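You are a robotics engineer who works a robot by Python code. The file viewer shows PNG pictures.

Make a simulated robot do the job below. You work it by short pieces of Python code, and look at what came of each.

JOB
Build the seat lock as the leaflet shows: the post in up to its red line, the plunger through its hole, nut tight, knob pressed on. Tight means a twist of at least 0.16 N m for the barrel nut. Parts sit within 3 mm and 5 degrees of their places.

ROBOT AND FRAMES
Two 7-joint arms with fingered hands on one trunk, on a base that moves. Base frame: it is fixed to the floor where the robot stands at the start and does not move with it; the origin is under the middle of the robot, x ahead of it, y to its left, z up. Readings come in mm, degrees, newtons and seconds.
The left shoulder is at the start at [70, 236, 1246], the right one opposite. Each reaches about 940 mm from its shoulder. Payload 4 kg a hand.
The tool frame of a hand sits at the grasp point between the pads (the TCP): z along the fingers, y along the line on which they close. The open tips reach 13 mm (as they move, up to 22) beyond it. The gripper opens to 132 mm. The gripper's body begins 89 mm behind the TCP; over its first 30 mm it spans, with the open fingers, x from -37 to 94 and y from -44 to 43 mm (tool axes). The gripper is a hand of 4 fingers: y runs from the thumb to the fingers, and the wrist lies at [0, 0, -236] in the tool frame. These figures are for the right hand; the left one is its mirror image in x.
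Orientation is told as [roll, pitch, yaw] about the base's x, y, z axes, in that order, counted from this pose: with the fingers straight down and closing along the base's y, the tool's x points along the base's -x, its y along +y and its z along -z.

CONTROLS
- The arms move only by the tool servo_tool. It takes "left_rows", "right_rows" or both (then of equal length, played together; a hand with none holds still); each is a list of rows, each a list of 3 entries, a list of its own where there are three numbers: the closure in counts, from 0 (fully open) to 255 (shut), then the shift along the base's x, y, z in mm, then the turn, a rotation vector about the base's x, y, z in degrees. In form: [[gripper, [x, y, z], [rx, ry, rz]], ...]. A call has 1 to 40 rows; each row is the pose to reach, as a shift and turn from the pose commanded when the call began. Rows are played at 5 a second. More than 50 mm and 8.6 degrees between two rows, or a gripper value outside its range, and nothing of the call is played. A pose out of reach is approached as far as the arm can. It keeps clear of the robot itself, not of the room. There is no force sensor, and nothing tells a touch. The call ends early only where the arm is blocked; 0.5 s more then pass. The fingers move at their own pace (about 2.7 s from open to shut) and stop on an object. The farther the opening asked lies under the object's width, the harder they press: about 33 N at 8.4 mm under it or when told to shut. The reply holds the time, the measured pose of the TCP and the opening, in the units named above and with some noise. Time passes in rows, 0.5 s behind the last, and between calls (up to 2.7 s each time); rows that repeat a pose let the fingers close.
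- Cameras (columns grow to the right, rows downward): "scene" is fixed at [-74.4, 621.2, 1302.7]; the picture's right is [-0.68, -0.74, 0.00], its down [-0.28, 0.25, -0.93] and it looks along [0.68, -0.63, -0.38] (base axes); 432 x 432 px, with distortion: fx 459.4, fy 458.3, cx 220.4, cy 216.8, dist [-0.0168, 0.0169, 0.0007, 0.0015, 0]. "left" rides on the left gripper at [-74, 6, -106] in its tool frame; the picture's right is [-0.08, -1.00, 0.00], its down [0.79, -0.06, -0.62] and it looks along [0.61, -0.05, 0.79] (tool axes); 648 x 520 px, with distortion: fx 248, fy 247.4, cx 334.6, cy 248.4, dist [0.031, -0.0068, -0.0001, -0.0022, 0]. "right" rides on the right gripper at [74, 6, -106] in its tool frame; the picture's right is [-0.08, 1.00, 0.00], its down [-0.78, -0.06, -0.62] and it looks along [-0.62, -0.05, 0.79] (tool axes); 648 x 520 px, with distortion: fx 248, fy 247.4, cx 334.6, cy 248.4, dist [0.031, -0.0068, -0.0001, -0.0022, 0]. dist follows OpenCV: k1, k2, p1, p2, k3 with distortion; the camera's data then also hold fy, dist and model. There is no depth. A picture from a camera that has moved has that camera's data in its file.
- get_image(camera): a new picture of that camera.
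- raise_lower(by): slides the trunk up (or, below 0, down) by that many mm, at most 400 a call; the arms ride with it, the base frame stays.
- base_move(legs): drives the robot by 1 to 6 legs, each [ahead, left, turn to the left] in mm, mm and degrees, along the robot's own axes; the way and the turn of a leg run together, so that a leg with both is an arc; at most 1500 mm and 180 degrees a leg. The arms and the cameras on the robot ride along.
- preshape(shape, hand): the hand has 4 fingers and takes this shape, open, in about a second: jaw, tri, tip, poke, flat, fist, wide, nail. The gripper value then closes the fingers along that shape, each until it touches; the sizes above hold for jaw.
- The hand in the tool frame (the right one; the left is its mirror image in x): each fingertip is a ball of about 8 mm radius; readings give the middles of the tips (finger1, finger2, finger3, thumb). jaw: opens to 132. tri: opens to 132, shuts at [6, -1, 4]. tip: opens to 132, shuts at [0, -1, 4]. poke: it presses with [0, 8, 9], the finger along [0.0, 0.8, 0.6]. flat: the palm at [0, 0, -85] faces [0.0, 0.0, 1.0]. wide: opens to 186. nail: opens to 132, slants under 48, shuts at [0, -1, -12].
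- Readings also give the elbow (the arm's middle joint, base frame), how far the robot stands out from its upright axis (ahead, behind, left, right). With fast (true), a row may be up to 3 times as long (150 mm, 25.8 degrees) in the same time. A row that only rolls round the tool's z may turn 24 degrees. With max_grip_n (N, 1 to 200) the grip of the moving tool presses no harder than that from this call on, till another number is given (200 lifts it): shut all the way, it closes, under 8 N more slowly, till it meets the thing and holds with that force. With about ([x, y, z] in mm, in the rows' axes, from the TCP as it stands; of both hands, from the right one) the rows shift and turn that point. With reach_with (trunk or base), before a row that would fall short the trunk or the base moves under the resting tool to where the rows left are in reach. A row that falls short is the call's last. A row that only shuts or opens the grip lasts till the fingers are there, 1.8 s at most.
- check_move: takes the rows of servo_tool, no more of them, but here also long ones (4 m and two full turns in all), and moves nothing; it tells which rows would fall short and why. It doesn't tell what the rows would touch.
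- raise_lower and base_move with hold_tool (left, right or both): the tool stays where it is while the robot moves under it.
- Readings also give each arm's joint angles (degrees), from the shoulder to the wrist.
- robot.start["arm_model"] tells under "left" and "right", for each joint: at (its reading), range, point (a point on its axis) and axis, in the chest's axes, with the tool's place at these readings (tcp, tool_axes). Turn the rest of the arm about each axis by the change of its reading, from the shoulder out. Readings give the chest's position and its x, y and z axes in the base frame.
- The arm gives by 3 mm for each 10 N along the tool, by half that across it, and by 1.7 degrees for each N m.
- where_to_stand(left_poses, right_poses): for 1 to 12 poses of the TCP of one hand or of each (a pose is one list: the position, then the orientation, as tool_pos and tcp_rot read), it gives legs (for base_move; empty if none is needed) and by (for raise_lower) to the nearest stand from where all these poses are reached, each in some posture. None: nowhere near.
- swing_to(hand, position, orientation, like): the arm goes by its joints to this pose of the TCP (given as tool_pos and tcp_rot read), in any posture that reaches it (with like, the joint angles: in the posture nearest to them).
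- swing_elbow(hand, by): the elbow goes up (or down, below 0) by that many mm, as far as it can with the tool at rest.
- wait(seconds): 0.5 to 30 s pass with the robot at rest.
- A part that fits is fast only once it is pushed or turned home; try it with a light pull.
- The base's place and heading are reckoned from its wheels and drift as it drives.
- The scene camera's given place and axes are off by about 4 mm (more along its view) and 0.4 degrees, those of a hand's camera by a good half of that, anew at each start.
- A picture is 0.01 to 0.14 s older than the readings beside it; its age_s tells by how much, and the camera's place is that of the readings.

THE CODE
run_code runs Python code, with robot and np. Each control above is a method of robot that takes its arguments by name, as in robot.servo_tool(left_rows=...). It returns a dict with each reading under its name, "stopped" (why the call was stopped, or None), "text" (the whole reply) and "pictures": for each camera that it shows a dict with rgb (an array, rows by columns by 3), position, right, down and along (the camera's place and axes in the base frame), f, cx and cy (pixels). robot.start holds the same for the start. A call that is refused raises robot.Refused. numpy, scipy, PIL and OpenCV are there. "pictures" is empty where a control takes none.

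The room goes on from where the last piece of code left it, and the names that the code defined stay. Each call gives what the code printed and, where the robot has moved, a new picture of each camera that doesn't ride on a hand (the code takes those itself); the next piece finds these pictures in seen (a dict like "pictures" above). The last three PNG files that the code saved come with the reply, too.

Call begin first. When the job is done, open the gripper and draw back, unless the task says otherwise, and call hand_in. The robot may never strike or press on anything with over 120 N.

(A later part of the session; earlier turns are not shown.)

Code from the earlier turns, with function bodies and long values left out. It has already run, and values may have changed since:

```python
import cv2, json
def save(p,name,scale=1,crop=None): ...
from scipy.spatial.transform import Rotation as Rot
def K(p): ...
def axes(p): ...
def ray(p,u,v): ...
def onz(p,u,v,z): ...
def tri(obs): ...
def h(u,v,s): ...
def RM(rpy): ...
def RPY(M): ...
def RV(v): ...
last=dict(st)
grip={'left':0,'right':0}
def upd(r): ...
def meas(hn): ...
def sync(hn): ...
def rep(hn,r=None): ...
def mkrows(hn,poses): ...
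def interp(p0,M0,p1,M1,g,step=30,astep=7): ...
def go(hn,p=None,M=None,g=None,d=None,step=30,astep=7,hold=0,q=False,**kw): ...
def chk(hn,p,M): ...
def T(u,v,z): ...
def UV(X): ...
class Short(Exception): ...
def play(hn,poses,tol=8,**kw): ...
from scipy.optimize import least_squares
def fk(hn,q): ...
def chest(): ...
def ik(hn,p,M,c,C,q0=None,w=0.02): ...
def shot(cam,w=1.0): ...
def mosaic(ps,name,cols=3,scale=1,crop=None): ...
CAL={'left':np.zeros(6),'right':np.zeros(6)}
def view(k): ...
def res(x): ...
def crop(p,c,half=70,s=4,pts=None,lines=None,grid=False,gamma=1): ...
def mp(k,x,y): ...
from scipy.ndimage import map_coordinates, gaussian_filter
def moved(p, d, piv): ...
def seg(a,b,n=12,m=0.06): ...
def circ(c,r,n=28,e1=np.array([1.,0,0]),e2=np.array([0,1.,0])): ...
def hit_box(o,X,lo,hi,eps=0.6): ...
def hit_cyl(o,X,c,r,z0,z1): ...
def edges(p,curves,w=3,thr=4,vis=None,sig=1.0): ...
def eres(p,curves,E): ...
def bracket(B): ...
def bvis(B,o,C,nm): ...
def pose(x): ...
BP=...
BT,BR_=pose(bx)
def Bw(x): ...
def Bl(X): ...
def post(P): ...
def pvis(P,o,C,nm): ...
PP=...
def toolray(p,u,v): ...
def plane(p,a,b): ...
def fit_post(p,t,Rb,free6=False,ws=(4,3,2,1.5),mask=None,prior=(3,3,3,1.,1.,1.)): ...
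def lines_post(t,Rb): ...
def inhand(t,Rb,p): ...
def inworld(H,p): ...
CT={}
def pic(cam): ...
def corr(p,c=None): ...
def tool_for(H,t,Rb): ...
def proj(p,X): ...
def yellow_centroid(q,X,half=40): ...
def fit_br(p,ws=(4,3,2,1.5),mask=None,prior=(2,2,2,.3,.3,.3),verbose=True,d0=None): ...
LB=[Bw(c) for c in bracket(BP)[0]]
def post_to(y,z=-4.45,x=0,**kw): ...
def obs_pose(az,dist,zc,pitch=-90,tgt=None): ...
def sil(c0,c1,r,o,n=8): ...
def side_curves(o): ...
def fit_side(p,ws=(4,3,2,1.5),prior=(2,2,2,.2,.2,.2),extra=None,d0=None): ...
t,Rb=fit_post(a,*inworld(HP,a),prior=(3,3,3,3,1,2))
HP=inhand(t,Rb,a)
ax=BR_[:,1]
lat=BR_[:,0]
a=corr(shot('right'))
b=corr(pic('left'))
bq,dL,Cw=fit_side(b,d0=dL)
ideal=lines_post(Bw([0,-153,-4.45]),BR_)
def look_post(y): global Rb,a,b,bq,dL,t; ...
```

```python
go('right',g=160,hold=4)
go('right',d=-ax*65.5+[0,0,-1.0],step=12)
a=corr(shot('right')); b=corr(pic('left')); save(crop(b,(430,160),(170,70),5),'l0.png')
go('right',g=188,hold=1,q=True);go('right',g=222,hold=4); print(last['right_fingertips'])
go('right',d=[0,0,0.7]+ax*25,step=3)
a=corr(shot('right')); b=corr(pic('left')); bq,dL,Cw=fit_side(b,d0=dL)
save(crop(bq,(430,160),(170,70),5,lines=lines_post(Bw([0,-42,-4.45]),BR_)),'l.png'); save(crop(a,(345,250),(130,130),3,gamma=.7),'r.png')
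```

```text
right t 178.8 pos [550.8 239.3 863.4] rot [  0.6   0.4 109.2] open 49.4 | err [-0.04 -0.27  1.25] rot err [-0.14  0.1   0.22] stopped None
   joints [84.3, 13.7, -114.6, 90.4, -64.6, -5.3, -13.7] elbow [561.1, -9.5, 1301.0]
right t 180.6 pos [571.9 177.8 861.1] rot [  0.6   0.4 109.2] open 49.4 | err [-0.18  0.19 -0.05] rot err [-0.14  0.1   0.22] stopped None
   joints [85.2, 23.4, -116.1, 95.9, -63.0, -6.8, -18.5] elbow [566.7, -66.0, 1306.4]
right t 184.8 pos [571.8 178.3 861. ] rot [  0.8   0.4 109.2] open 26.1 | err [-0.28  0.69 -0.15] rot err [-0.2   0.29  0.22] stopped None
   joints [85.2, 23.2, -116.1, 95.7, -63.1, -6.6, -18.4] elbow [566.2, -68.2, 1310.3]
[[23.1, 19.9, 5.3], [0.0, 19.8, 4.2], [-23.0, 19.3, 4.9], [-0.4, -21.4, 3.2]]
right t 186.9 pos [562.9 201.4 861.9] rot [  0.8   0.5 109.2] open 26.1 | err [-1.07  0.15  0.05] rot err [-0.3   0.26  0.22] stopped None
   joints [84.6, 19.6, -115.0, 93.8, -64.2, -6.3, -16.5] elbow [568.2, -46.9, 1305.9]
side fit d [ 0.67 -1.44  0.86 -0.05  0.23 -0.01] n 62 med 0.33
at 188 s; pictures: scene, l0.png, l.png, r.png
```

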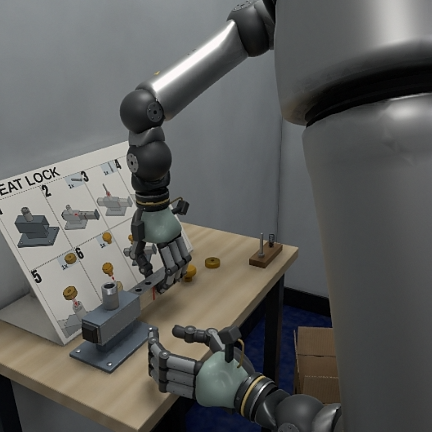

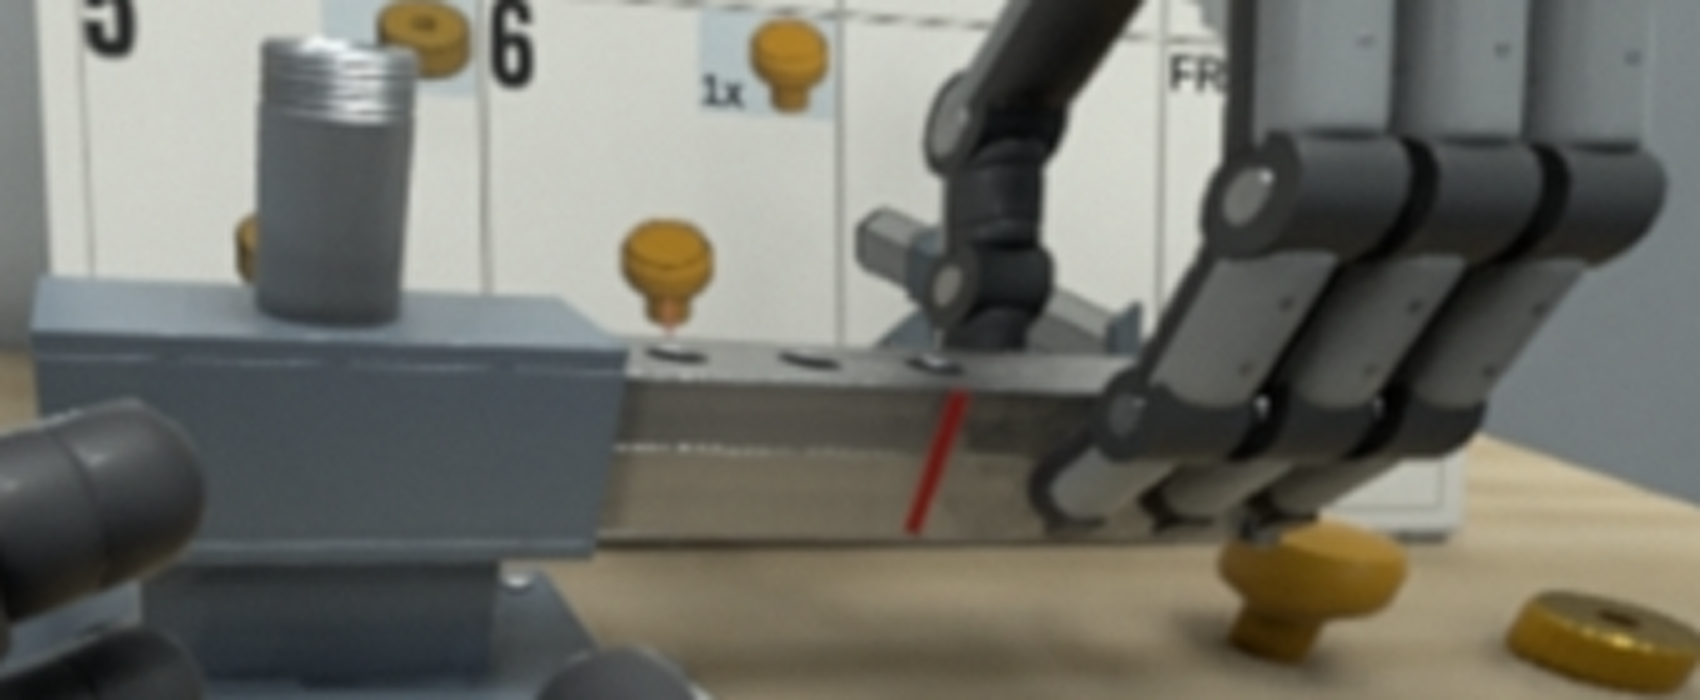

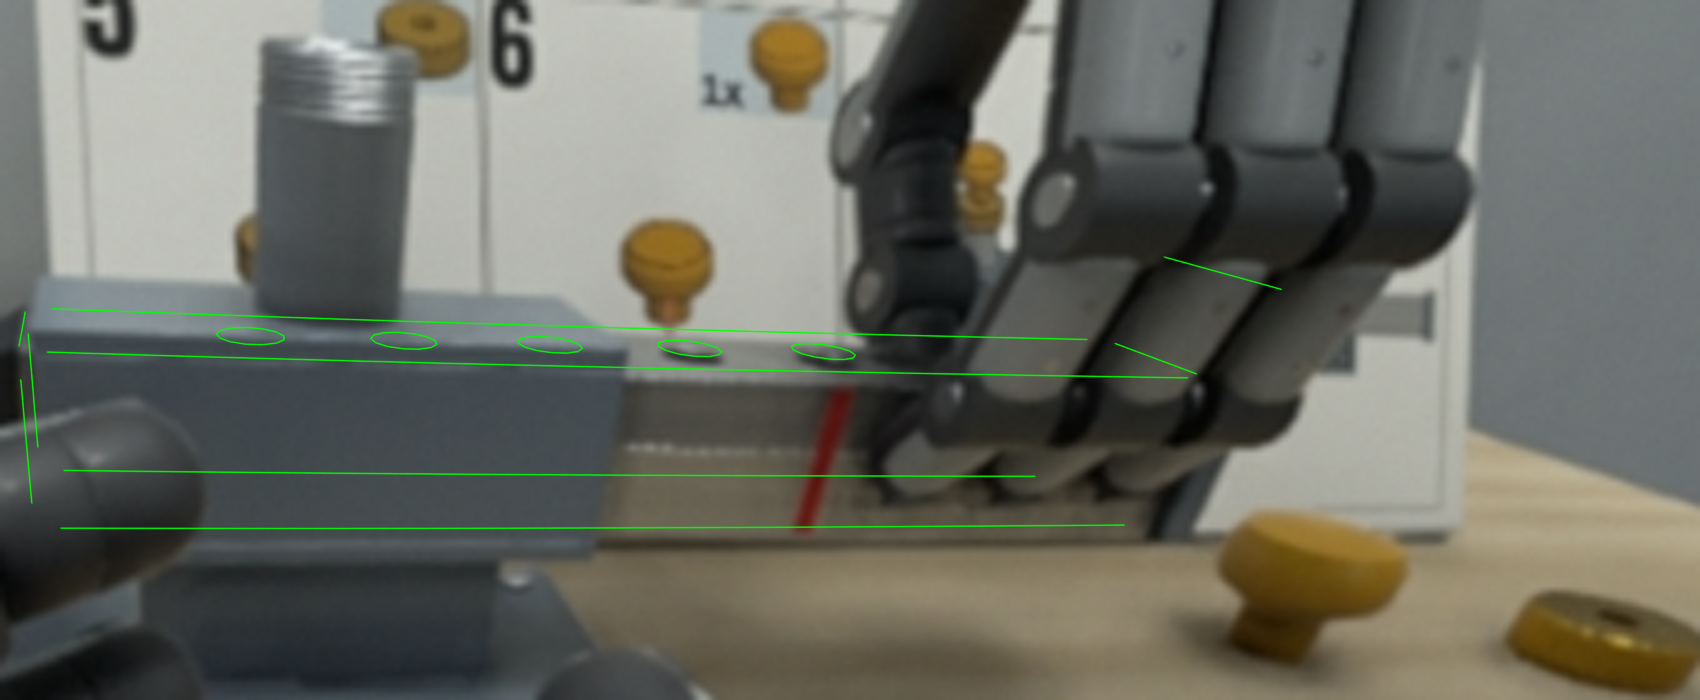

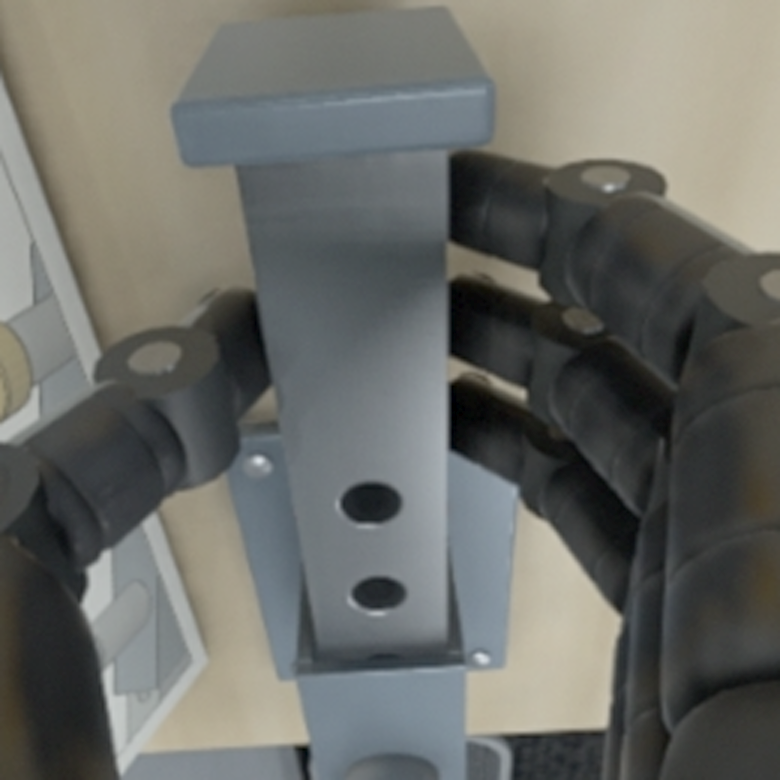

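```python
def onplane(p,u,v,axis,val):
    o,d=ray(p,u,v); o=Bl(o); d=d@BR_; return o+d*(val-o[axis])/d[axis]
def redline(bq):
    im=bq['rgb'].astype(float); red=im[...,0]-(im[...,1]+im[...,2])/2; out=[]
    ys=np.arange(-110,-44,0.1)
    for z in(-12,-18,-24,-30):
        uv=proj(bq,Bw(np.c_[np.full_like(ys,-15),ys,np.full_like(ys,z)])); pr=map_coordinates(red,[uv[:,1],uv[:,0]],order=1)
        i=pr.argmax(); m=(pr>(pr[i]+np.median(pr))/2)&(np.abs(ys-ys[i])<5); out.append((ys[m].min(),ys[m].max(),pr[i]))
    return np.array(out)
def hole_vs_mouth(a,y):
    # joint fit: camera offset from sleeve top edges, holes on post top
    sw,sl=BP['sw'],BP['sl']
    Cb=[seg([-sw,-sl,0],[sw,-sl,0],14),seg([-sw,-sl,0],[-sw,sl,0],14),seg([sw,-sl,0],[sw,sl,0],14)]+sil([0,0,4],[0,0,26],BP['ro'],Bl(a['position']))
    x=np.r_[np.zeros(3),0,y]
    def cur(x): return [Bw(c) for c in Cb]+[Bw(circ([x[3],x[4]-k*PP['pitch'],-4.6],PP['hr'],20)) for k in(1,2) if x[4]-k*PP['pitch']<-52]
    for w in(3,2,1.5):
        E=edges(moved(a,np.r_[x[:3],0,0,0],BT),cur(x),w,3)
        s=least_squares(lambda x:np.r_[eres(moved(a,np.r_[x[:3],0,0,0],BT),cur(x),E)/.4,x[:3]/1.0],x,loss='soft_l1'); x=s.x
    print('cam d',x[:3],'post x,y',x[3:]); return moved(a,np.r_[x[:3],0,0,0],BT),cur(x)
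print(redline(bq)); hole_vs_mouth(a,-42)
go('right',d=[0,0,1.2]+ax*4,step=3,q=True); go('right',d=ax*30,step=3)
a=corr(shot('right')); b=corr(pic('left')); bq,dL,Cw=fit_side(b,d0=dL)
print(redline(bq)); aq,Ca=hole_vs_mouth(a,-8)
save(crop(bq,(400,160),(110,60),7),'l.png'); save(crop(aq,(345,320),(70,80),6,gamma=.7,lines=Ca),'r.png')
```

```text
[[-97.   -92.4   66.75]
 [-96.9  -92.3   67.66]
 [-96.6  -92.3   68.15]
 [-96.6  -92.1   71.84]]
cam d [-0.41 -0.03  0.25] post x,y [ -1.06 -44.08]
right t 191.0 pos [552.6 232.1 862. ] rot [  0.8   0.5 109.2] open 26.1 | err [-0.35 -1.32 -1.05] rot err [-0.3   0.26  0.22] stopped None
   joints [85.1, 14.6, -114.9, 91.5, -64.7, -4.9, -13.6] elbow [565.1, -14.9, 1303.2]
side fit d [ 0.66 -1.04  0.85 -0.07  0.19  0.  ] n 63 med 0.34
[[-63.5  -59.1   70.26]
 [-63.3  -59.1   64.93]
 [-63.5  -58.9   68.05]
 [-63.2  -58.9   75.42]]
cam d [-1.21  1.41 -0.72] post x,y [ -1.09 -10.04]
at 192 s; pictures: scene, l.png, r.png
```

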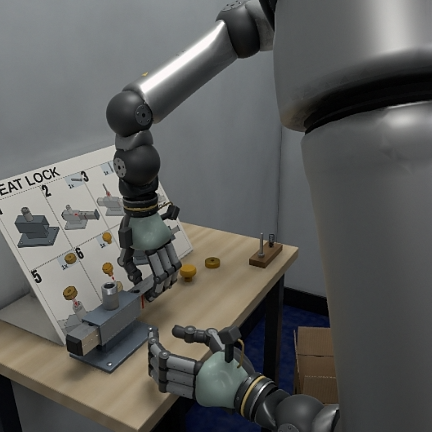

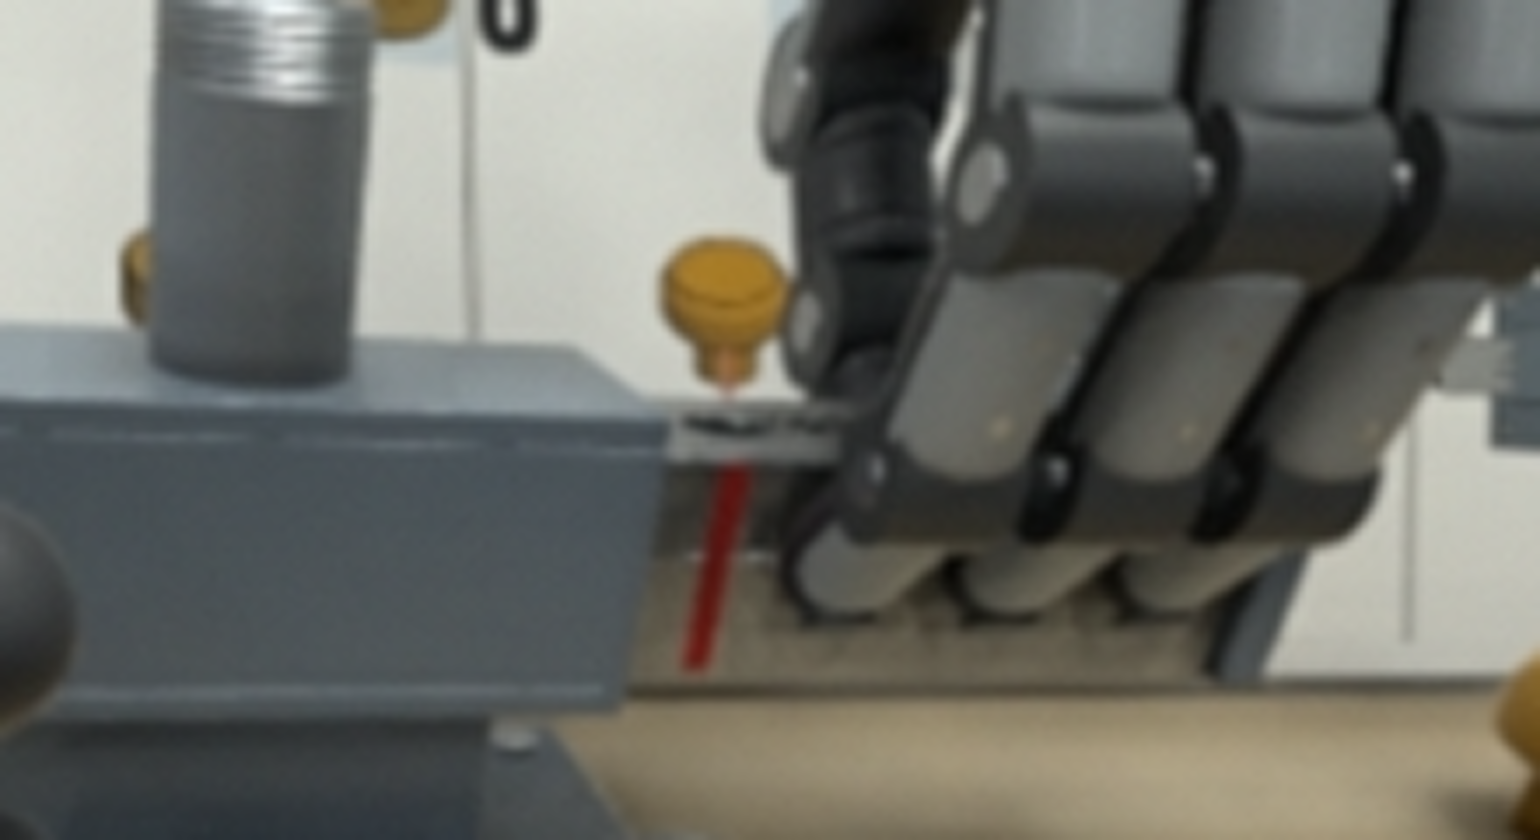

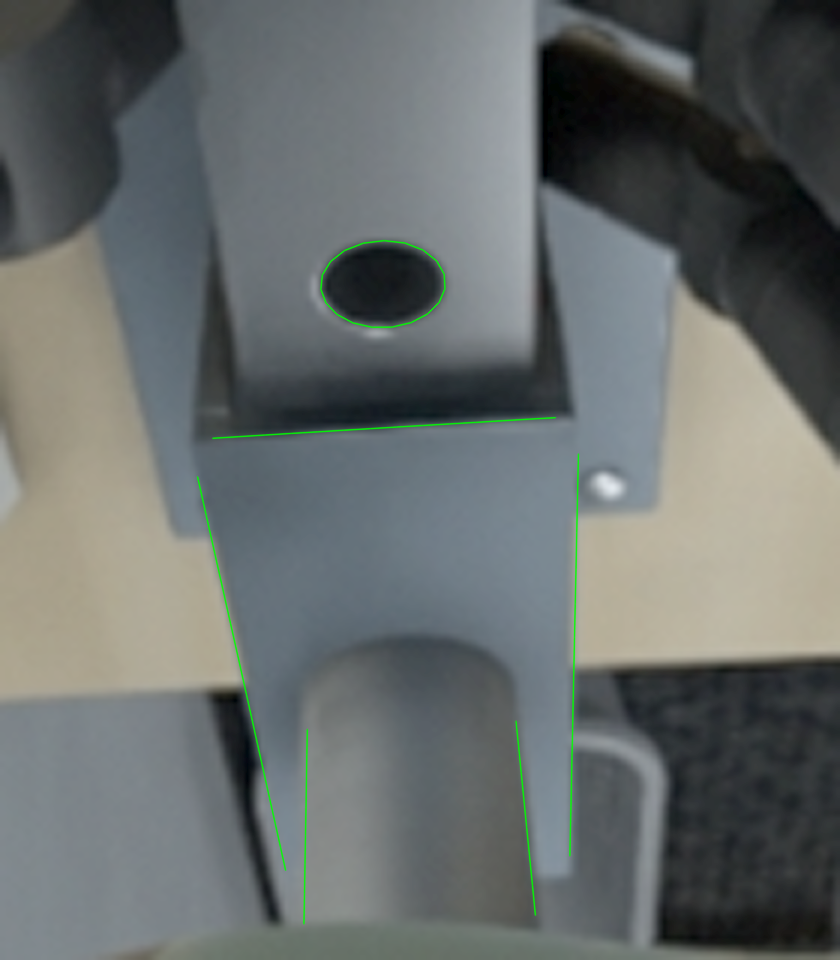

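```python
for x_,y_ in((667,425),(622,705)): print('mouth edge',onplane(bq,400-110+(x_+.5)/7-.5,160-60+(y_+.5)/7-.5,0,-19.6))
go('right',d=ax*9.0,step=1.5)
b=corr(shot('left')); bq,dL,Cw=fit_side(b,d0=dL); print(redline(bq))
go('right',g=160,hold=4)
b=corr(shot('left')); bq,dL,Cw=fit_side(b,d0=dL); print(redline(bq))
save(crop(bq,(400,160),(110,60),7),'l.png')
go('right',d=[0,0,100],step=15)
```

```text
mouth edge [-19.6  -48.89  -0.95]
mouth edge [-19.6  -49.59 -37.52]
right t 193.5 pos [549.3 241.2 863.1] rot [  0.8   0.4 109.3] open 26.1 | err [-0.73 -0.73  0.05] rot err [-0.2   0.29  0.32] stopped None
   joints [84.9, 13.1, -114.5, 90.3, -65.0, -4.7, -13.2] elbow [562.1, -7.6, 1302.0]
side fit d [ 0.55 -1.1   0.84 -0.05  0.21 -0.  ] n 63 med 0.31
[[-54.3  -51.6   20.72]
 [-54.3  -51.9   17.55]
 [-55.2  -52.1   17.67]
 [-54.4  -52.    22.06]]
right t 196.7 pos [549.6 241.5 863.6] rot [  0.6   0.4 109.2] open 48.4 | err [-0.43 -0.43  0.55] rot err [-0.14  0.1   0.22] stopped None
   joints [84.9, 13.3, -114.5, 90.5, -64.9, -4.8, -13.2] elbow [561.8, -8.3, 1304.4]
side fit d [ 0.59 -1.57  0.69 -0.04  0.26 -0.  ] n 63 med 0.31
[[-54.3  -51.8   11.49]
 [-54.4  -52.1    9.91]
 [-55.1  -51.9   17.56]
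 [-54.6  -51.6   22.12]]
right t 199.6 pos [548.6 241.3 961.6] rot [  0.6   0.4 109.2] open 48.4 | err [-1.43 -0.63 -1.45] rot err [-0.14  0.1   0.22] stopped None
   joints [96.6, 15.6, -111.7, 100.0, -69.8, 3.3, -6.6] elbow [567.3, -19.1, 1376.0]
at 200 s; pictures: scene, l.png
```

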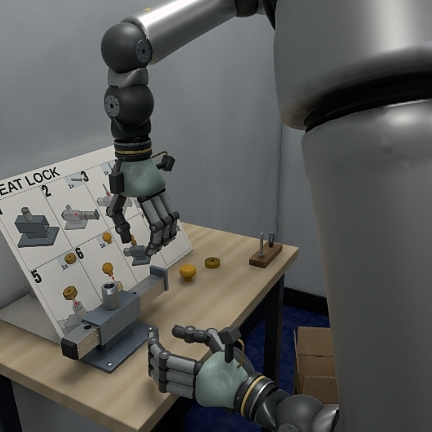

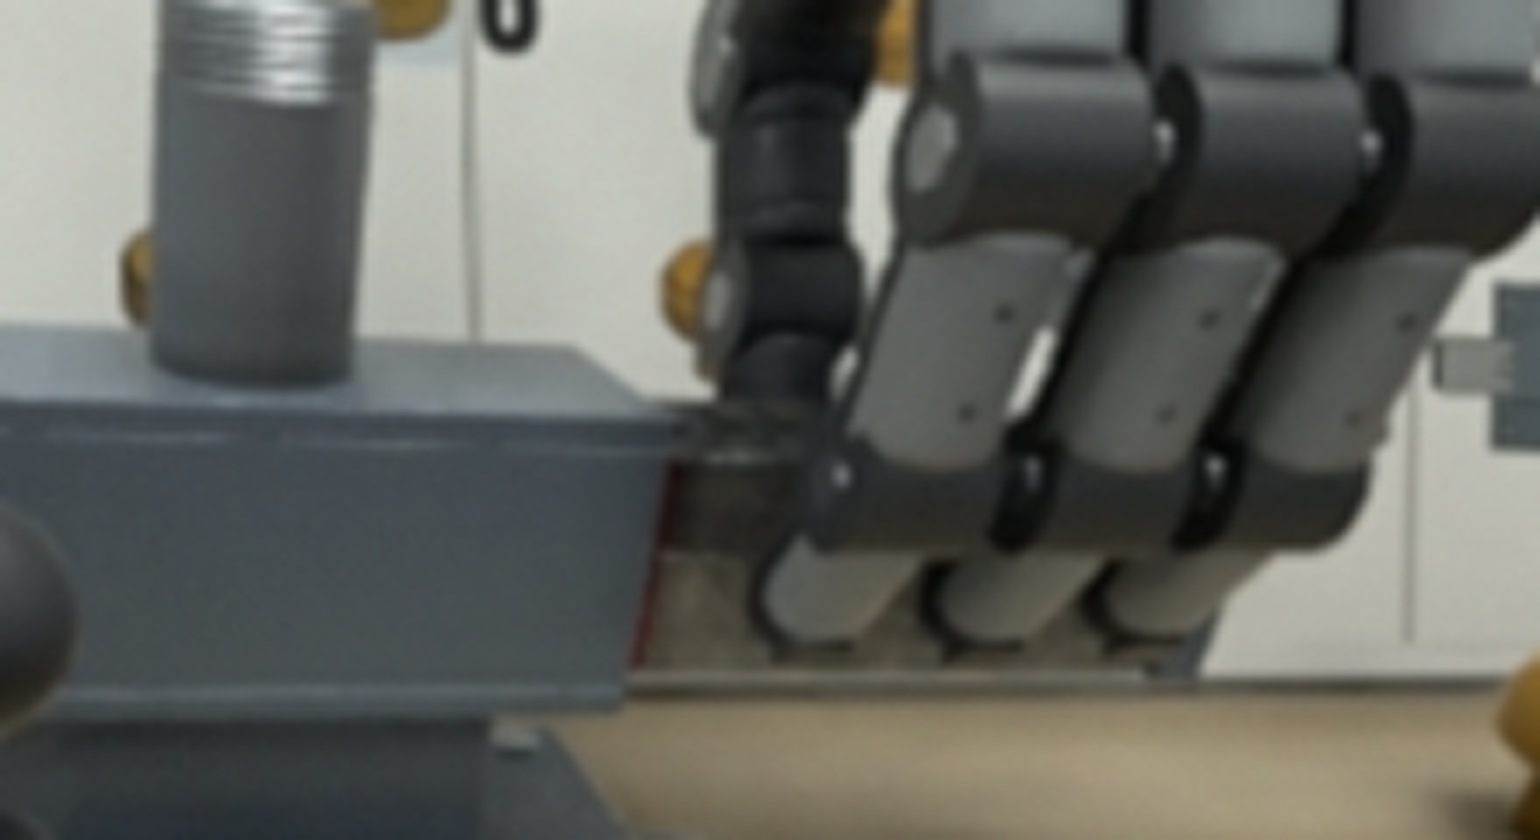

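```python
Mi=RM([0,0,108.9])
def cam_over(X,zc,M,cam='right'):
    cp=CT[cam][0]+CT[cam][1].T@CAL[cam][:3]
    return np.array([X[0],X[1],zc])-M@cp
p=cam_over(BT,1015,Mi); go('right',[p[0],p[1],965],Mi,step=20); go('right',p,step=15)
a=corr(shot('right')); aq,d=fit_br(a,mask=lambda c,uv,n:np.full(len(c),n in('top','ri','ro'))&(uv[:,1]<200))
print(Bl(aq['position']))
c0=proj(aq,Bw([0,0,0]))[0]
L_=[Bw(circ([0,0,BP['bh']],BP['ri'],40)),Bw(circ([0,0,-5],6,40)),Bw(circ([0,-55.5,-5],6,40)),Bw(circ([0,55.5,-5],6,40))]
mosaic([crop(aq,c0,45,10,gamma=.55),crop(aq,c0,45,10,gamma=.55,lines=L_)],'r.png',2)
save(crop(aq,(324,130),(200,130),3,lines=L_+LB),'r0.png')
```

```text
right t 201.9 pos [500.9 399.6 963.2] rot [  0.    0.2 109.3] open 48.4 | err [-1.42  1.2  -1.8 ] rot err [-0.19 -0.07  0.4 ] stopped None
   joints [93.8, -10.4, -109.5, 74.6, -71.5, 8.8, -4.5] elbow [510.0, 126.9, 1362.1]
right t 203.7 pos [499.8 398.5 906. ] rot [  0.    0.1 109.3] open 48.4 | err [-2.52  0.1  -0.67] rot err [-0.09 -0.03  0.4 ] stopped None
   joints [87.9, -12.0, -113.8, 70.0, -67.3, 5.7, -6.8] elbow [504.5, 128.8, 1327.1]
bracket fit d [ 0.34  0.07 -1.05  0.03 -0.06  0.03] n 66 med 0.28
[ -2.26   0.31 137.79]
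at 205 s; pictures: scene, r.png, r0.png
```

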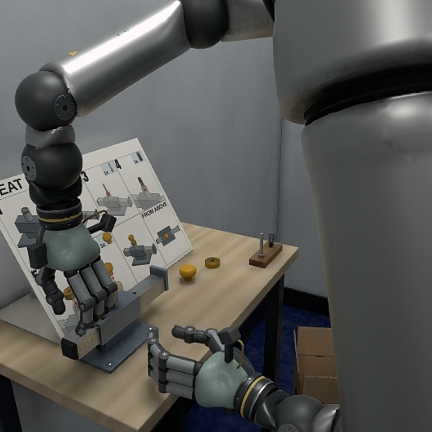

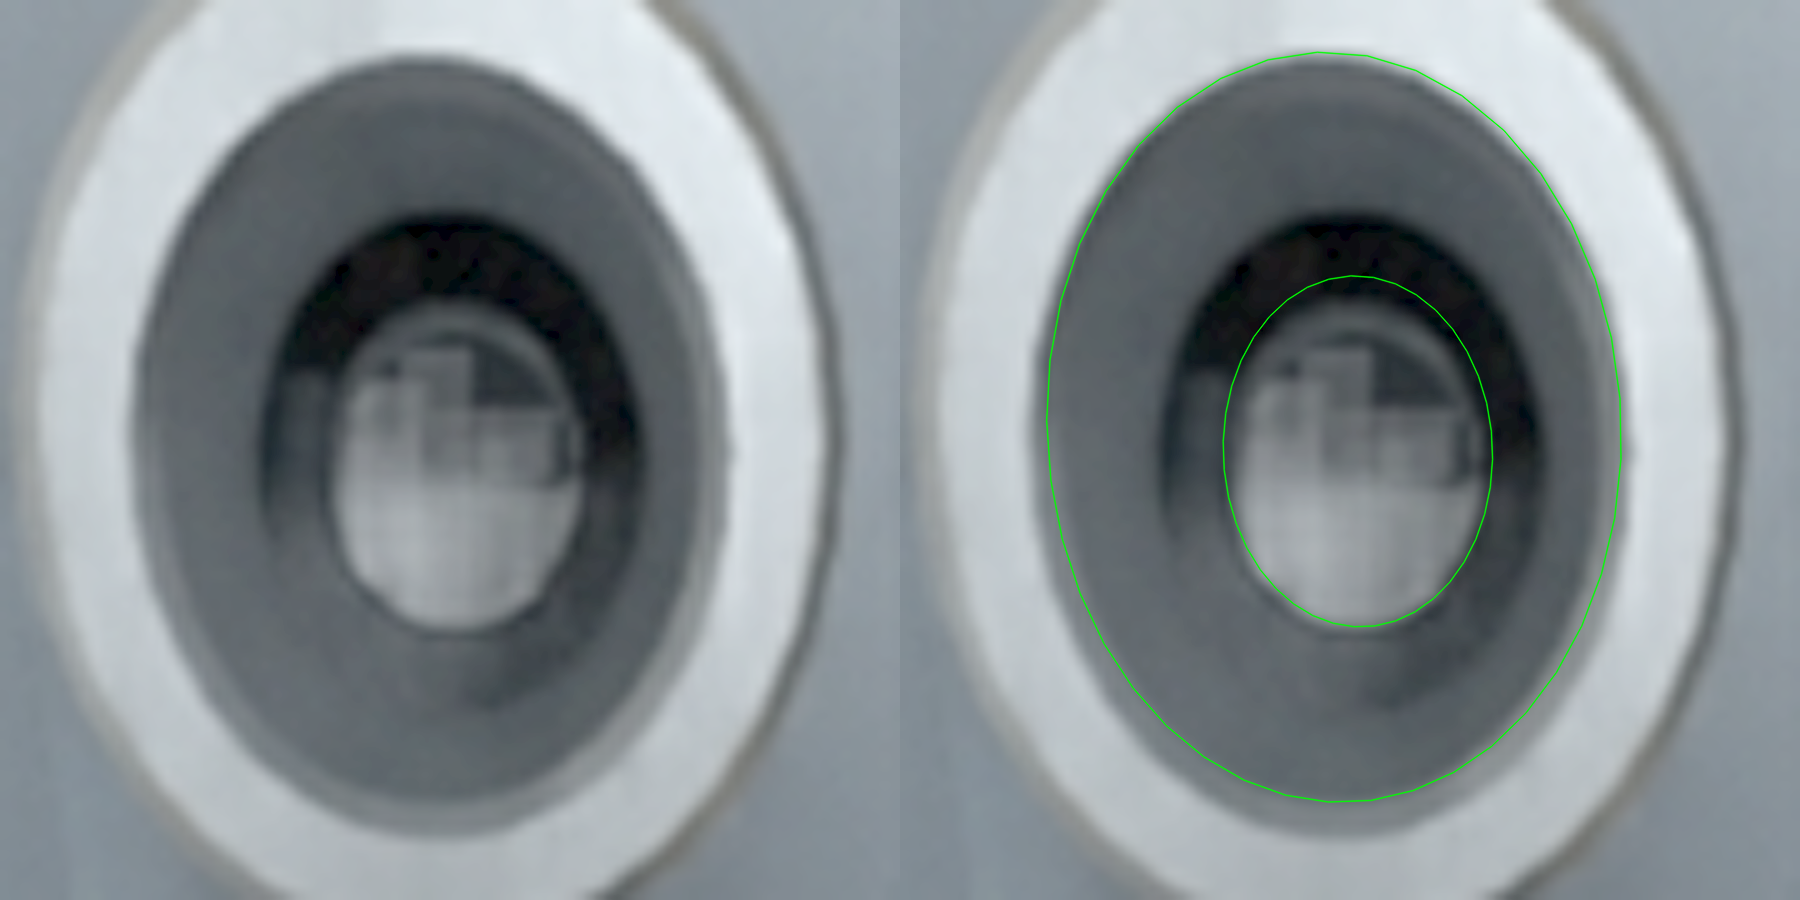

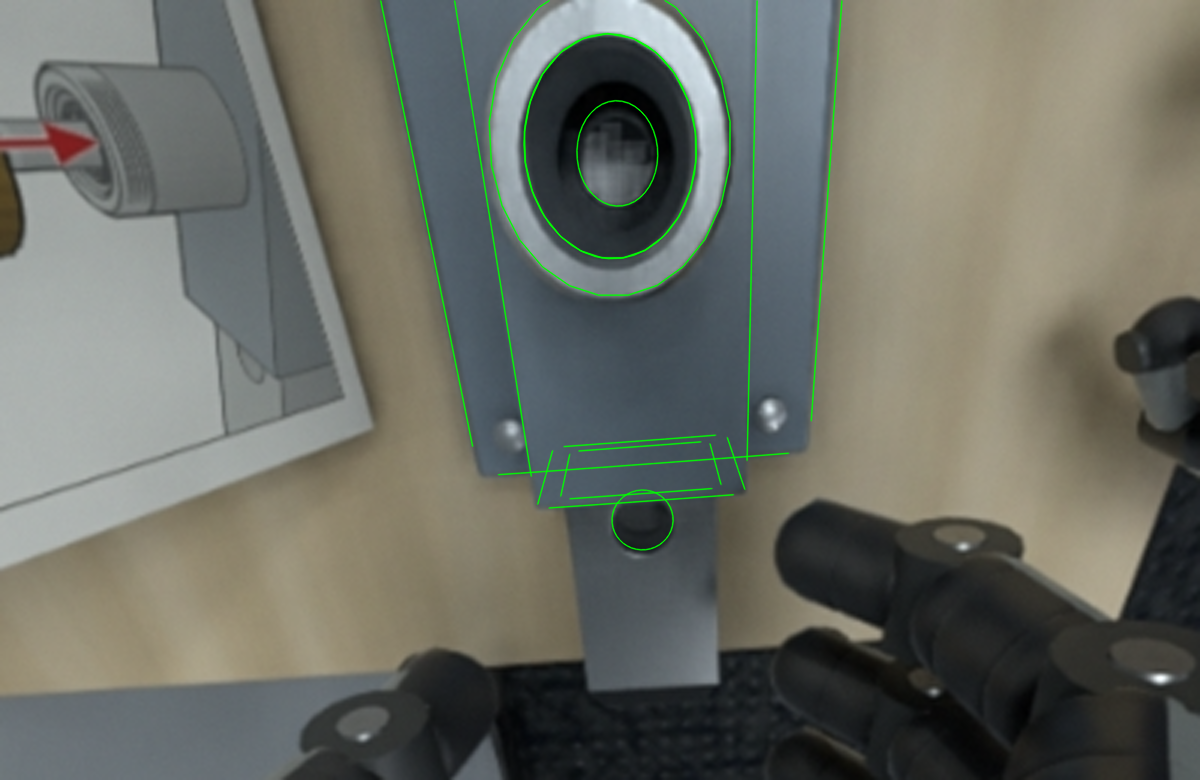

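```python
def avgshot(cam,n=4,w=1.0):
    p=shot(cam,w); ims=[p['rgb'].astype(float)]+[pic(cam)['rgb'].astype(float) for i in range(n-1)]
    p['rgb']=np.round(np.mean(ims,0)).astype(np.uint8); return corr(p)
go('right',d=[0,0,60],step=20)
Mt=RV(lat*-25)@Mi
p=cam_over(BT,1060,Mt); print(UV(p)); go('right',p,Mt,step=15,astep=4)
a=avgshot('right'); aq,d=fit_br(a,mask=lambda c,uv,n:np.full(len(c),n in('top','ro')))
print(Bl(aq['position']))
def ortho(q,z,xr,yr,res=0.1,gamma=.7):
    xs=np.arange(*xr,res); ys=np.arange(*yr,res); Y,X=np.meshgrid(ys,xs)
    uv=proj(q,Bw(np.c_[X.ravel(),Y.ravel(),np.full(X.size,z)])).reshape(*X.shape,2).astype(np.float32)
    im=cv2.remap(q['rgb'],uv[...,0],uv[...,1],cv2.INTER_CUBIC); return (255*(im/255.)**gamma).astype(np.uint8)
im=ortho(aq,-5.5,(-25,25),(-80,80))
for y in(-61.5,61.5,-6,6,0): cv2.line(im,(int((y+80)*10),150),(int((y+80)*10),350),(0,255,0),1)
save(im,'r.png'); save(crop(aq,(324,200),(200,200),2),'r0.png')
```

```text
right t 205.7 pos [500.  398.3 968.2] rot [  0.    0.1 109.3] open 48.4 | err [-2.32 -0.1   1.53] rot err [-0.09 -0.03  0.4 ] stopped None
   joints [93.7, -9.9, -108.6, 75.1, -72.2, 8.2, -4.5] elbow [510.9, 122.6, 1359.7]
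[602.58 167.77 930.36]
right t 207.3 pos [514.8 362.  943.2] rot [  0.   17.5 109.1] open 48.4 | err [-4.63 13.5  12.84] rot err [7.09 2.45 0.2 ] stopped None
   joints [91.9, -23.0, -118.5, 59.0, -83.1, 13.6, -9.8] elbow [463.8, 180.7, 1345.2]
Traceback (most recent call last):
  File "code46", line 7, in <module>
    p=cam_over(BT,1060,Mt); print(UV(p)); go('right',p,Mt,step=15,astep=4)
                                          ~~^^^^^^^^^^^^^^^^^^^^^^^^^^^^^^
  File "code3", line 42, in go
    r=play(hn,ps,**kw)
  File "code8", line 15, in play
    rep(hn); sync(hn); raise Short(f'{r["stopped"]} e={e:.1f} ea={ea:.1f}')
                       ^^^^^^^^^^^^^^^^^^^^^^^^^^^^^^^^^^^^^^^^^^^^^^^^^^^^
Short: None e=19.2 ea=7.5
at 207 s; pictures: scene
```

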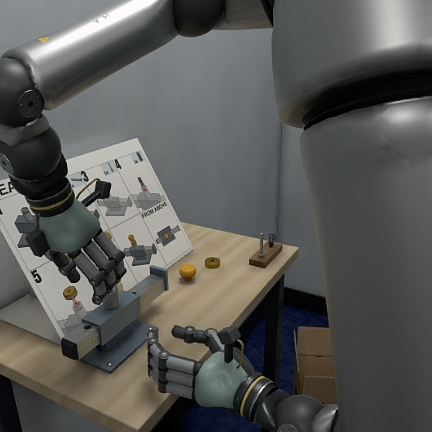

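```python
a=avgshot('right'); aq,d=fit_br(a,mask=lambda c,uv,n:np.full(len(c),n in('top','ro')))
print(Bl(aq['position']))
def ortho(q,z,xr,yr,res=0.1,gamma=.7):
    xs=np.arange(*xr,res); ys=np.arange(*yr,res); Y,X=np.meshgrid(ys,xs)
    uv=proj(q,Bw(np.c_[X.ravel(),Y.ravel(),np.full(X.size,z)])).reshape(*X.shape,2).astype(np.float32)
    im=cv2.remap(q['rgb'],uv[...,0],uv[...,1],cv2.INTER_CUBIC); return (255*(im/255.)**gamma).astype(np.uint8)
im=ortho(aq,-5.5,(-25,25),(-80,80)); im0=ortho(aq,0,(-25,25),(-80,80))
for y in(-61.5,61.5,-6,6,0): cv2.line(im,(int((y+80)*10),150),(int((y+80)*10),350),(0,255,0),1)
for y in(-50,50): cv2.line(im0,(int((y+80)*10),150),(int((y+80)*10),350),(0,255,0),1)
save(np.vstack([im,im0]),'r.png'); save(crop(aq,(324,200),(200,200),2),'r0.png')
```

```text
bracket fit d [ 0.14 -0.02 -0.22  0.13 -0.02 -0.04] n 69 med 0.23
[ -1.71  -2.43 192.77]
at 208 s; pictures: scene, r.png, r0.png
```

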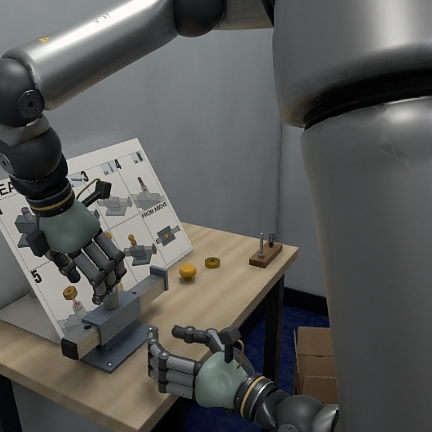

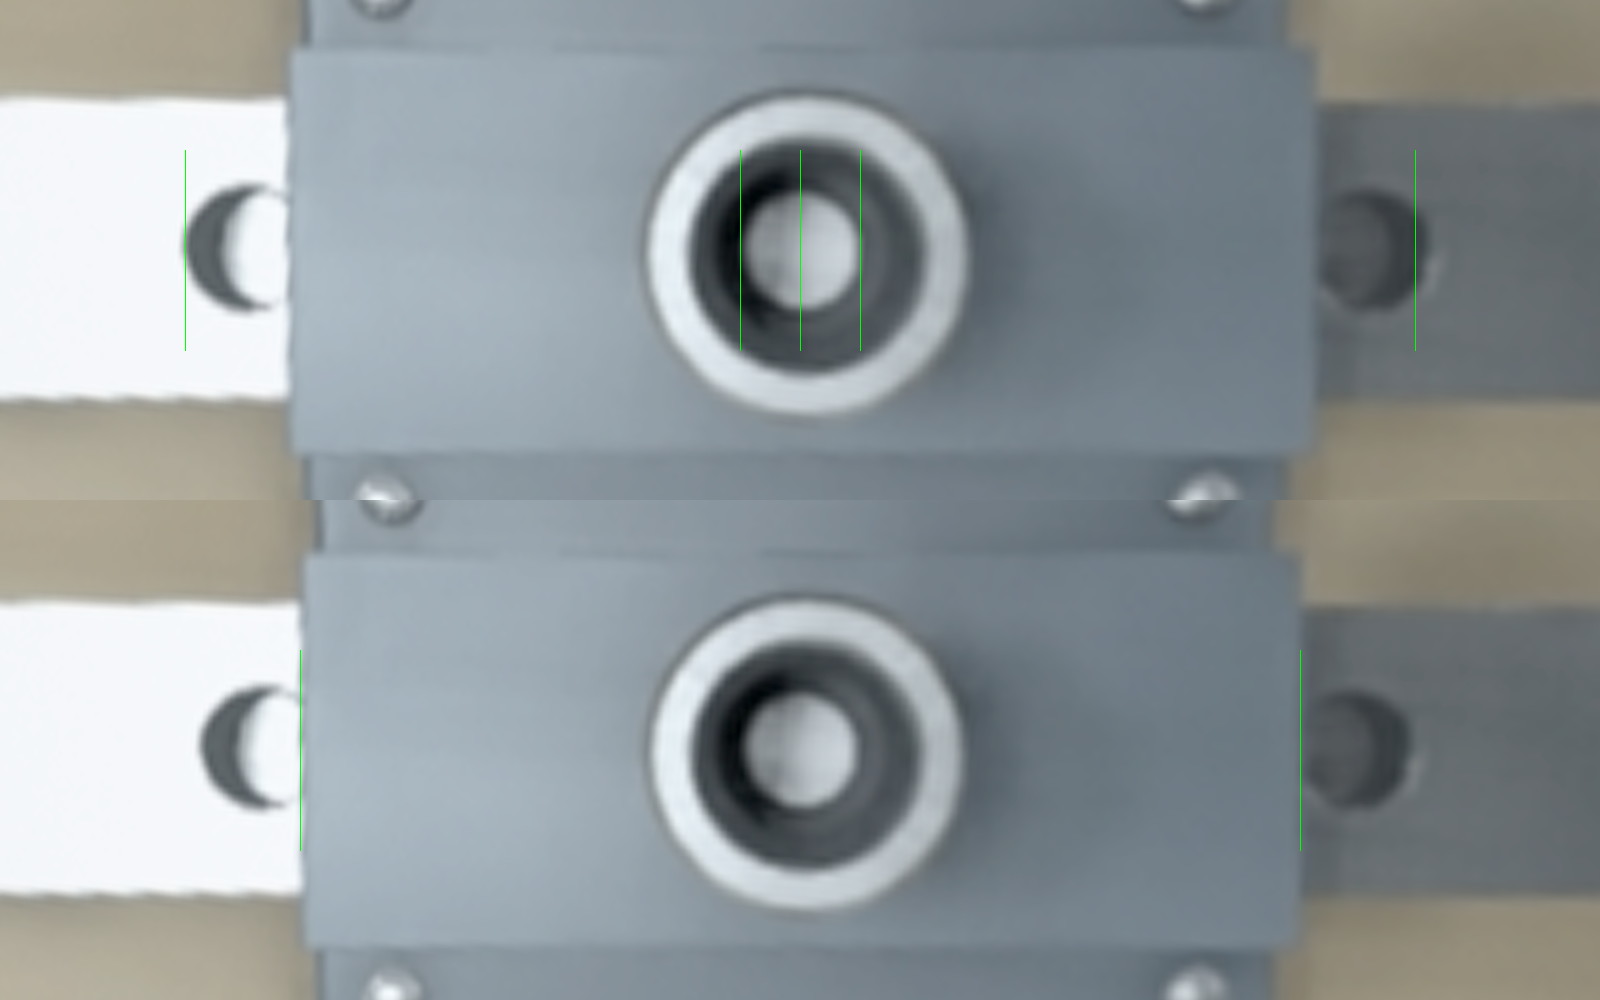

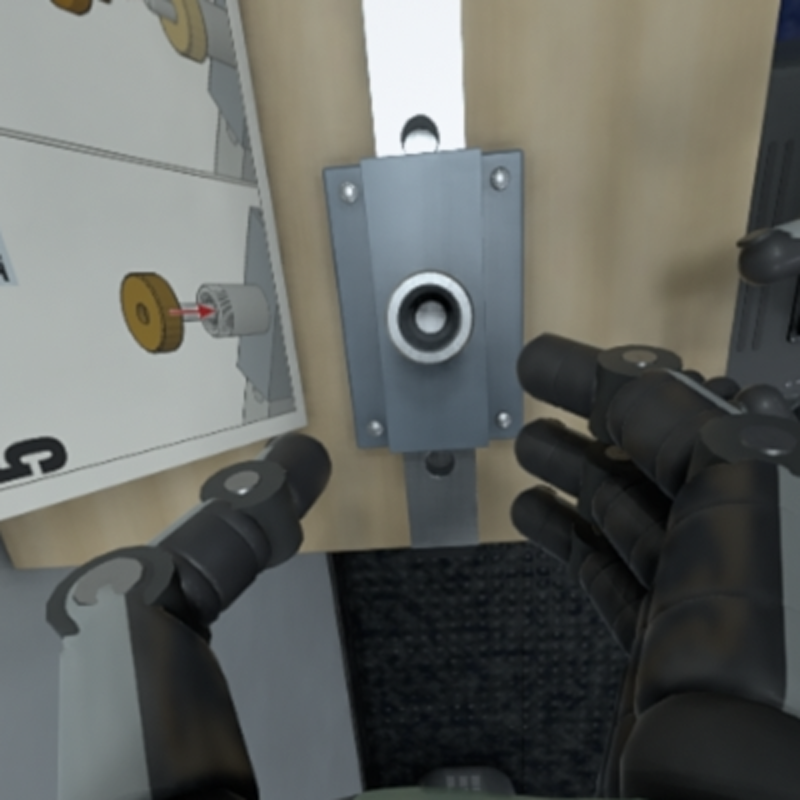

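```python
go('right',d=[0,0,30],step=15)
go('right',T(590,20,975),Mi,step=25,astep=5)
ims=[];ims2=[]
for sh in('tip','tri'):
    r=upd(robot.preshape(shape=sh,hand='right')); grip['right']=0; print(sh,last['right_opening'],last['right_fingertips'])
    for g in(170,215,240):
        go('right',g=g,hold=4,q=True); print(g,last['right_opening'],last['right_fingertips']); ims.append(pic('right'))
    ims2.append(pic('left'))
mosaic(ims,'m.png'); mosaic(ims2,'l.png',2,1.5,(0,0,648,300))
```

```text
right t 209.0 pos [513.7 361.2 972.6] rot [ -0.1  17.5 109.1] open 48.4 | err [-1.1 -0.8 -0.6] rot err [ 0.03 -0.09  0.03] stopped None
   joints [95.6, -22.0, -116.3, 61.9, -84.8, 15.3, -9.0] elbow [466.2, 179.0, 1364.2]
right t 210.9 pos [553.7 202.2 971.3] rot [  0.    0.3 109.2] open 48.4 | err [-0.18 -2.04 -3.7 ] rot err [-0.28 -0.1   0.3 ] stopped None
   joints [102.5, 20.3, -117.7, 107.2, -64.7, 4.3, -5.2] elbow [565.3, -50.9, 1404.8]
tip 131.9 [[22.8, 101.4, -10.5], [-0.3, 73.6, 5.9], [-23.1, 100.7, -10.0], [-0.1, -72.7, 4.8]]
170 43.3 [[22.7, 101.4, -10.5], [0.4, 30.0, 6.5], [-22.9, 101.4, -11.6], [-0.3, -32.1, 3.6]]
215 20.3 [[23.0, 101.6, -12.0], [0.2, 17.9, 5.3], [-22.9, 100.1, -10.5], [-0.1, -19.7, 4.1]]
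240 7.1 [[23.1, 102.9, -11.8], [-0.2, 11.9, 4.8], [-22.6, 95.0, -7.2], [0.0, -14.1, 4.3]]
tri 131.4 [[23.7, 74.5, 4.7], [0.1, 72.2, 5.9], [-22.9, 99.0, -9.2], [0.7, -72.1, 4.3]]
170 44.9 [[23.2, 30.2, 5.7], [0.6, 30.3, 5.1], [-22.8, 101.3, -10.5], [-0.2, -31.6, 2.3]]
215 20.7 [[22.5, 17.9, 4.9], [0.3, 17.9, 4.8], [-22.3, 101.8, -12.3], [-1.0, -19.5, 4.2]]
240 8.2 [[23.0, 12.0, 6.8], [0.4, 12.0, 4.9], [-23.3, 99.6, -10.5], [-0.8, -13.0, 2.6]]
at 226 s; pictures: scene, m.png, l.png
```

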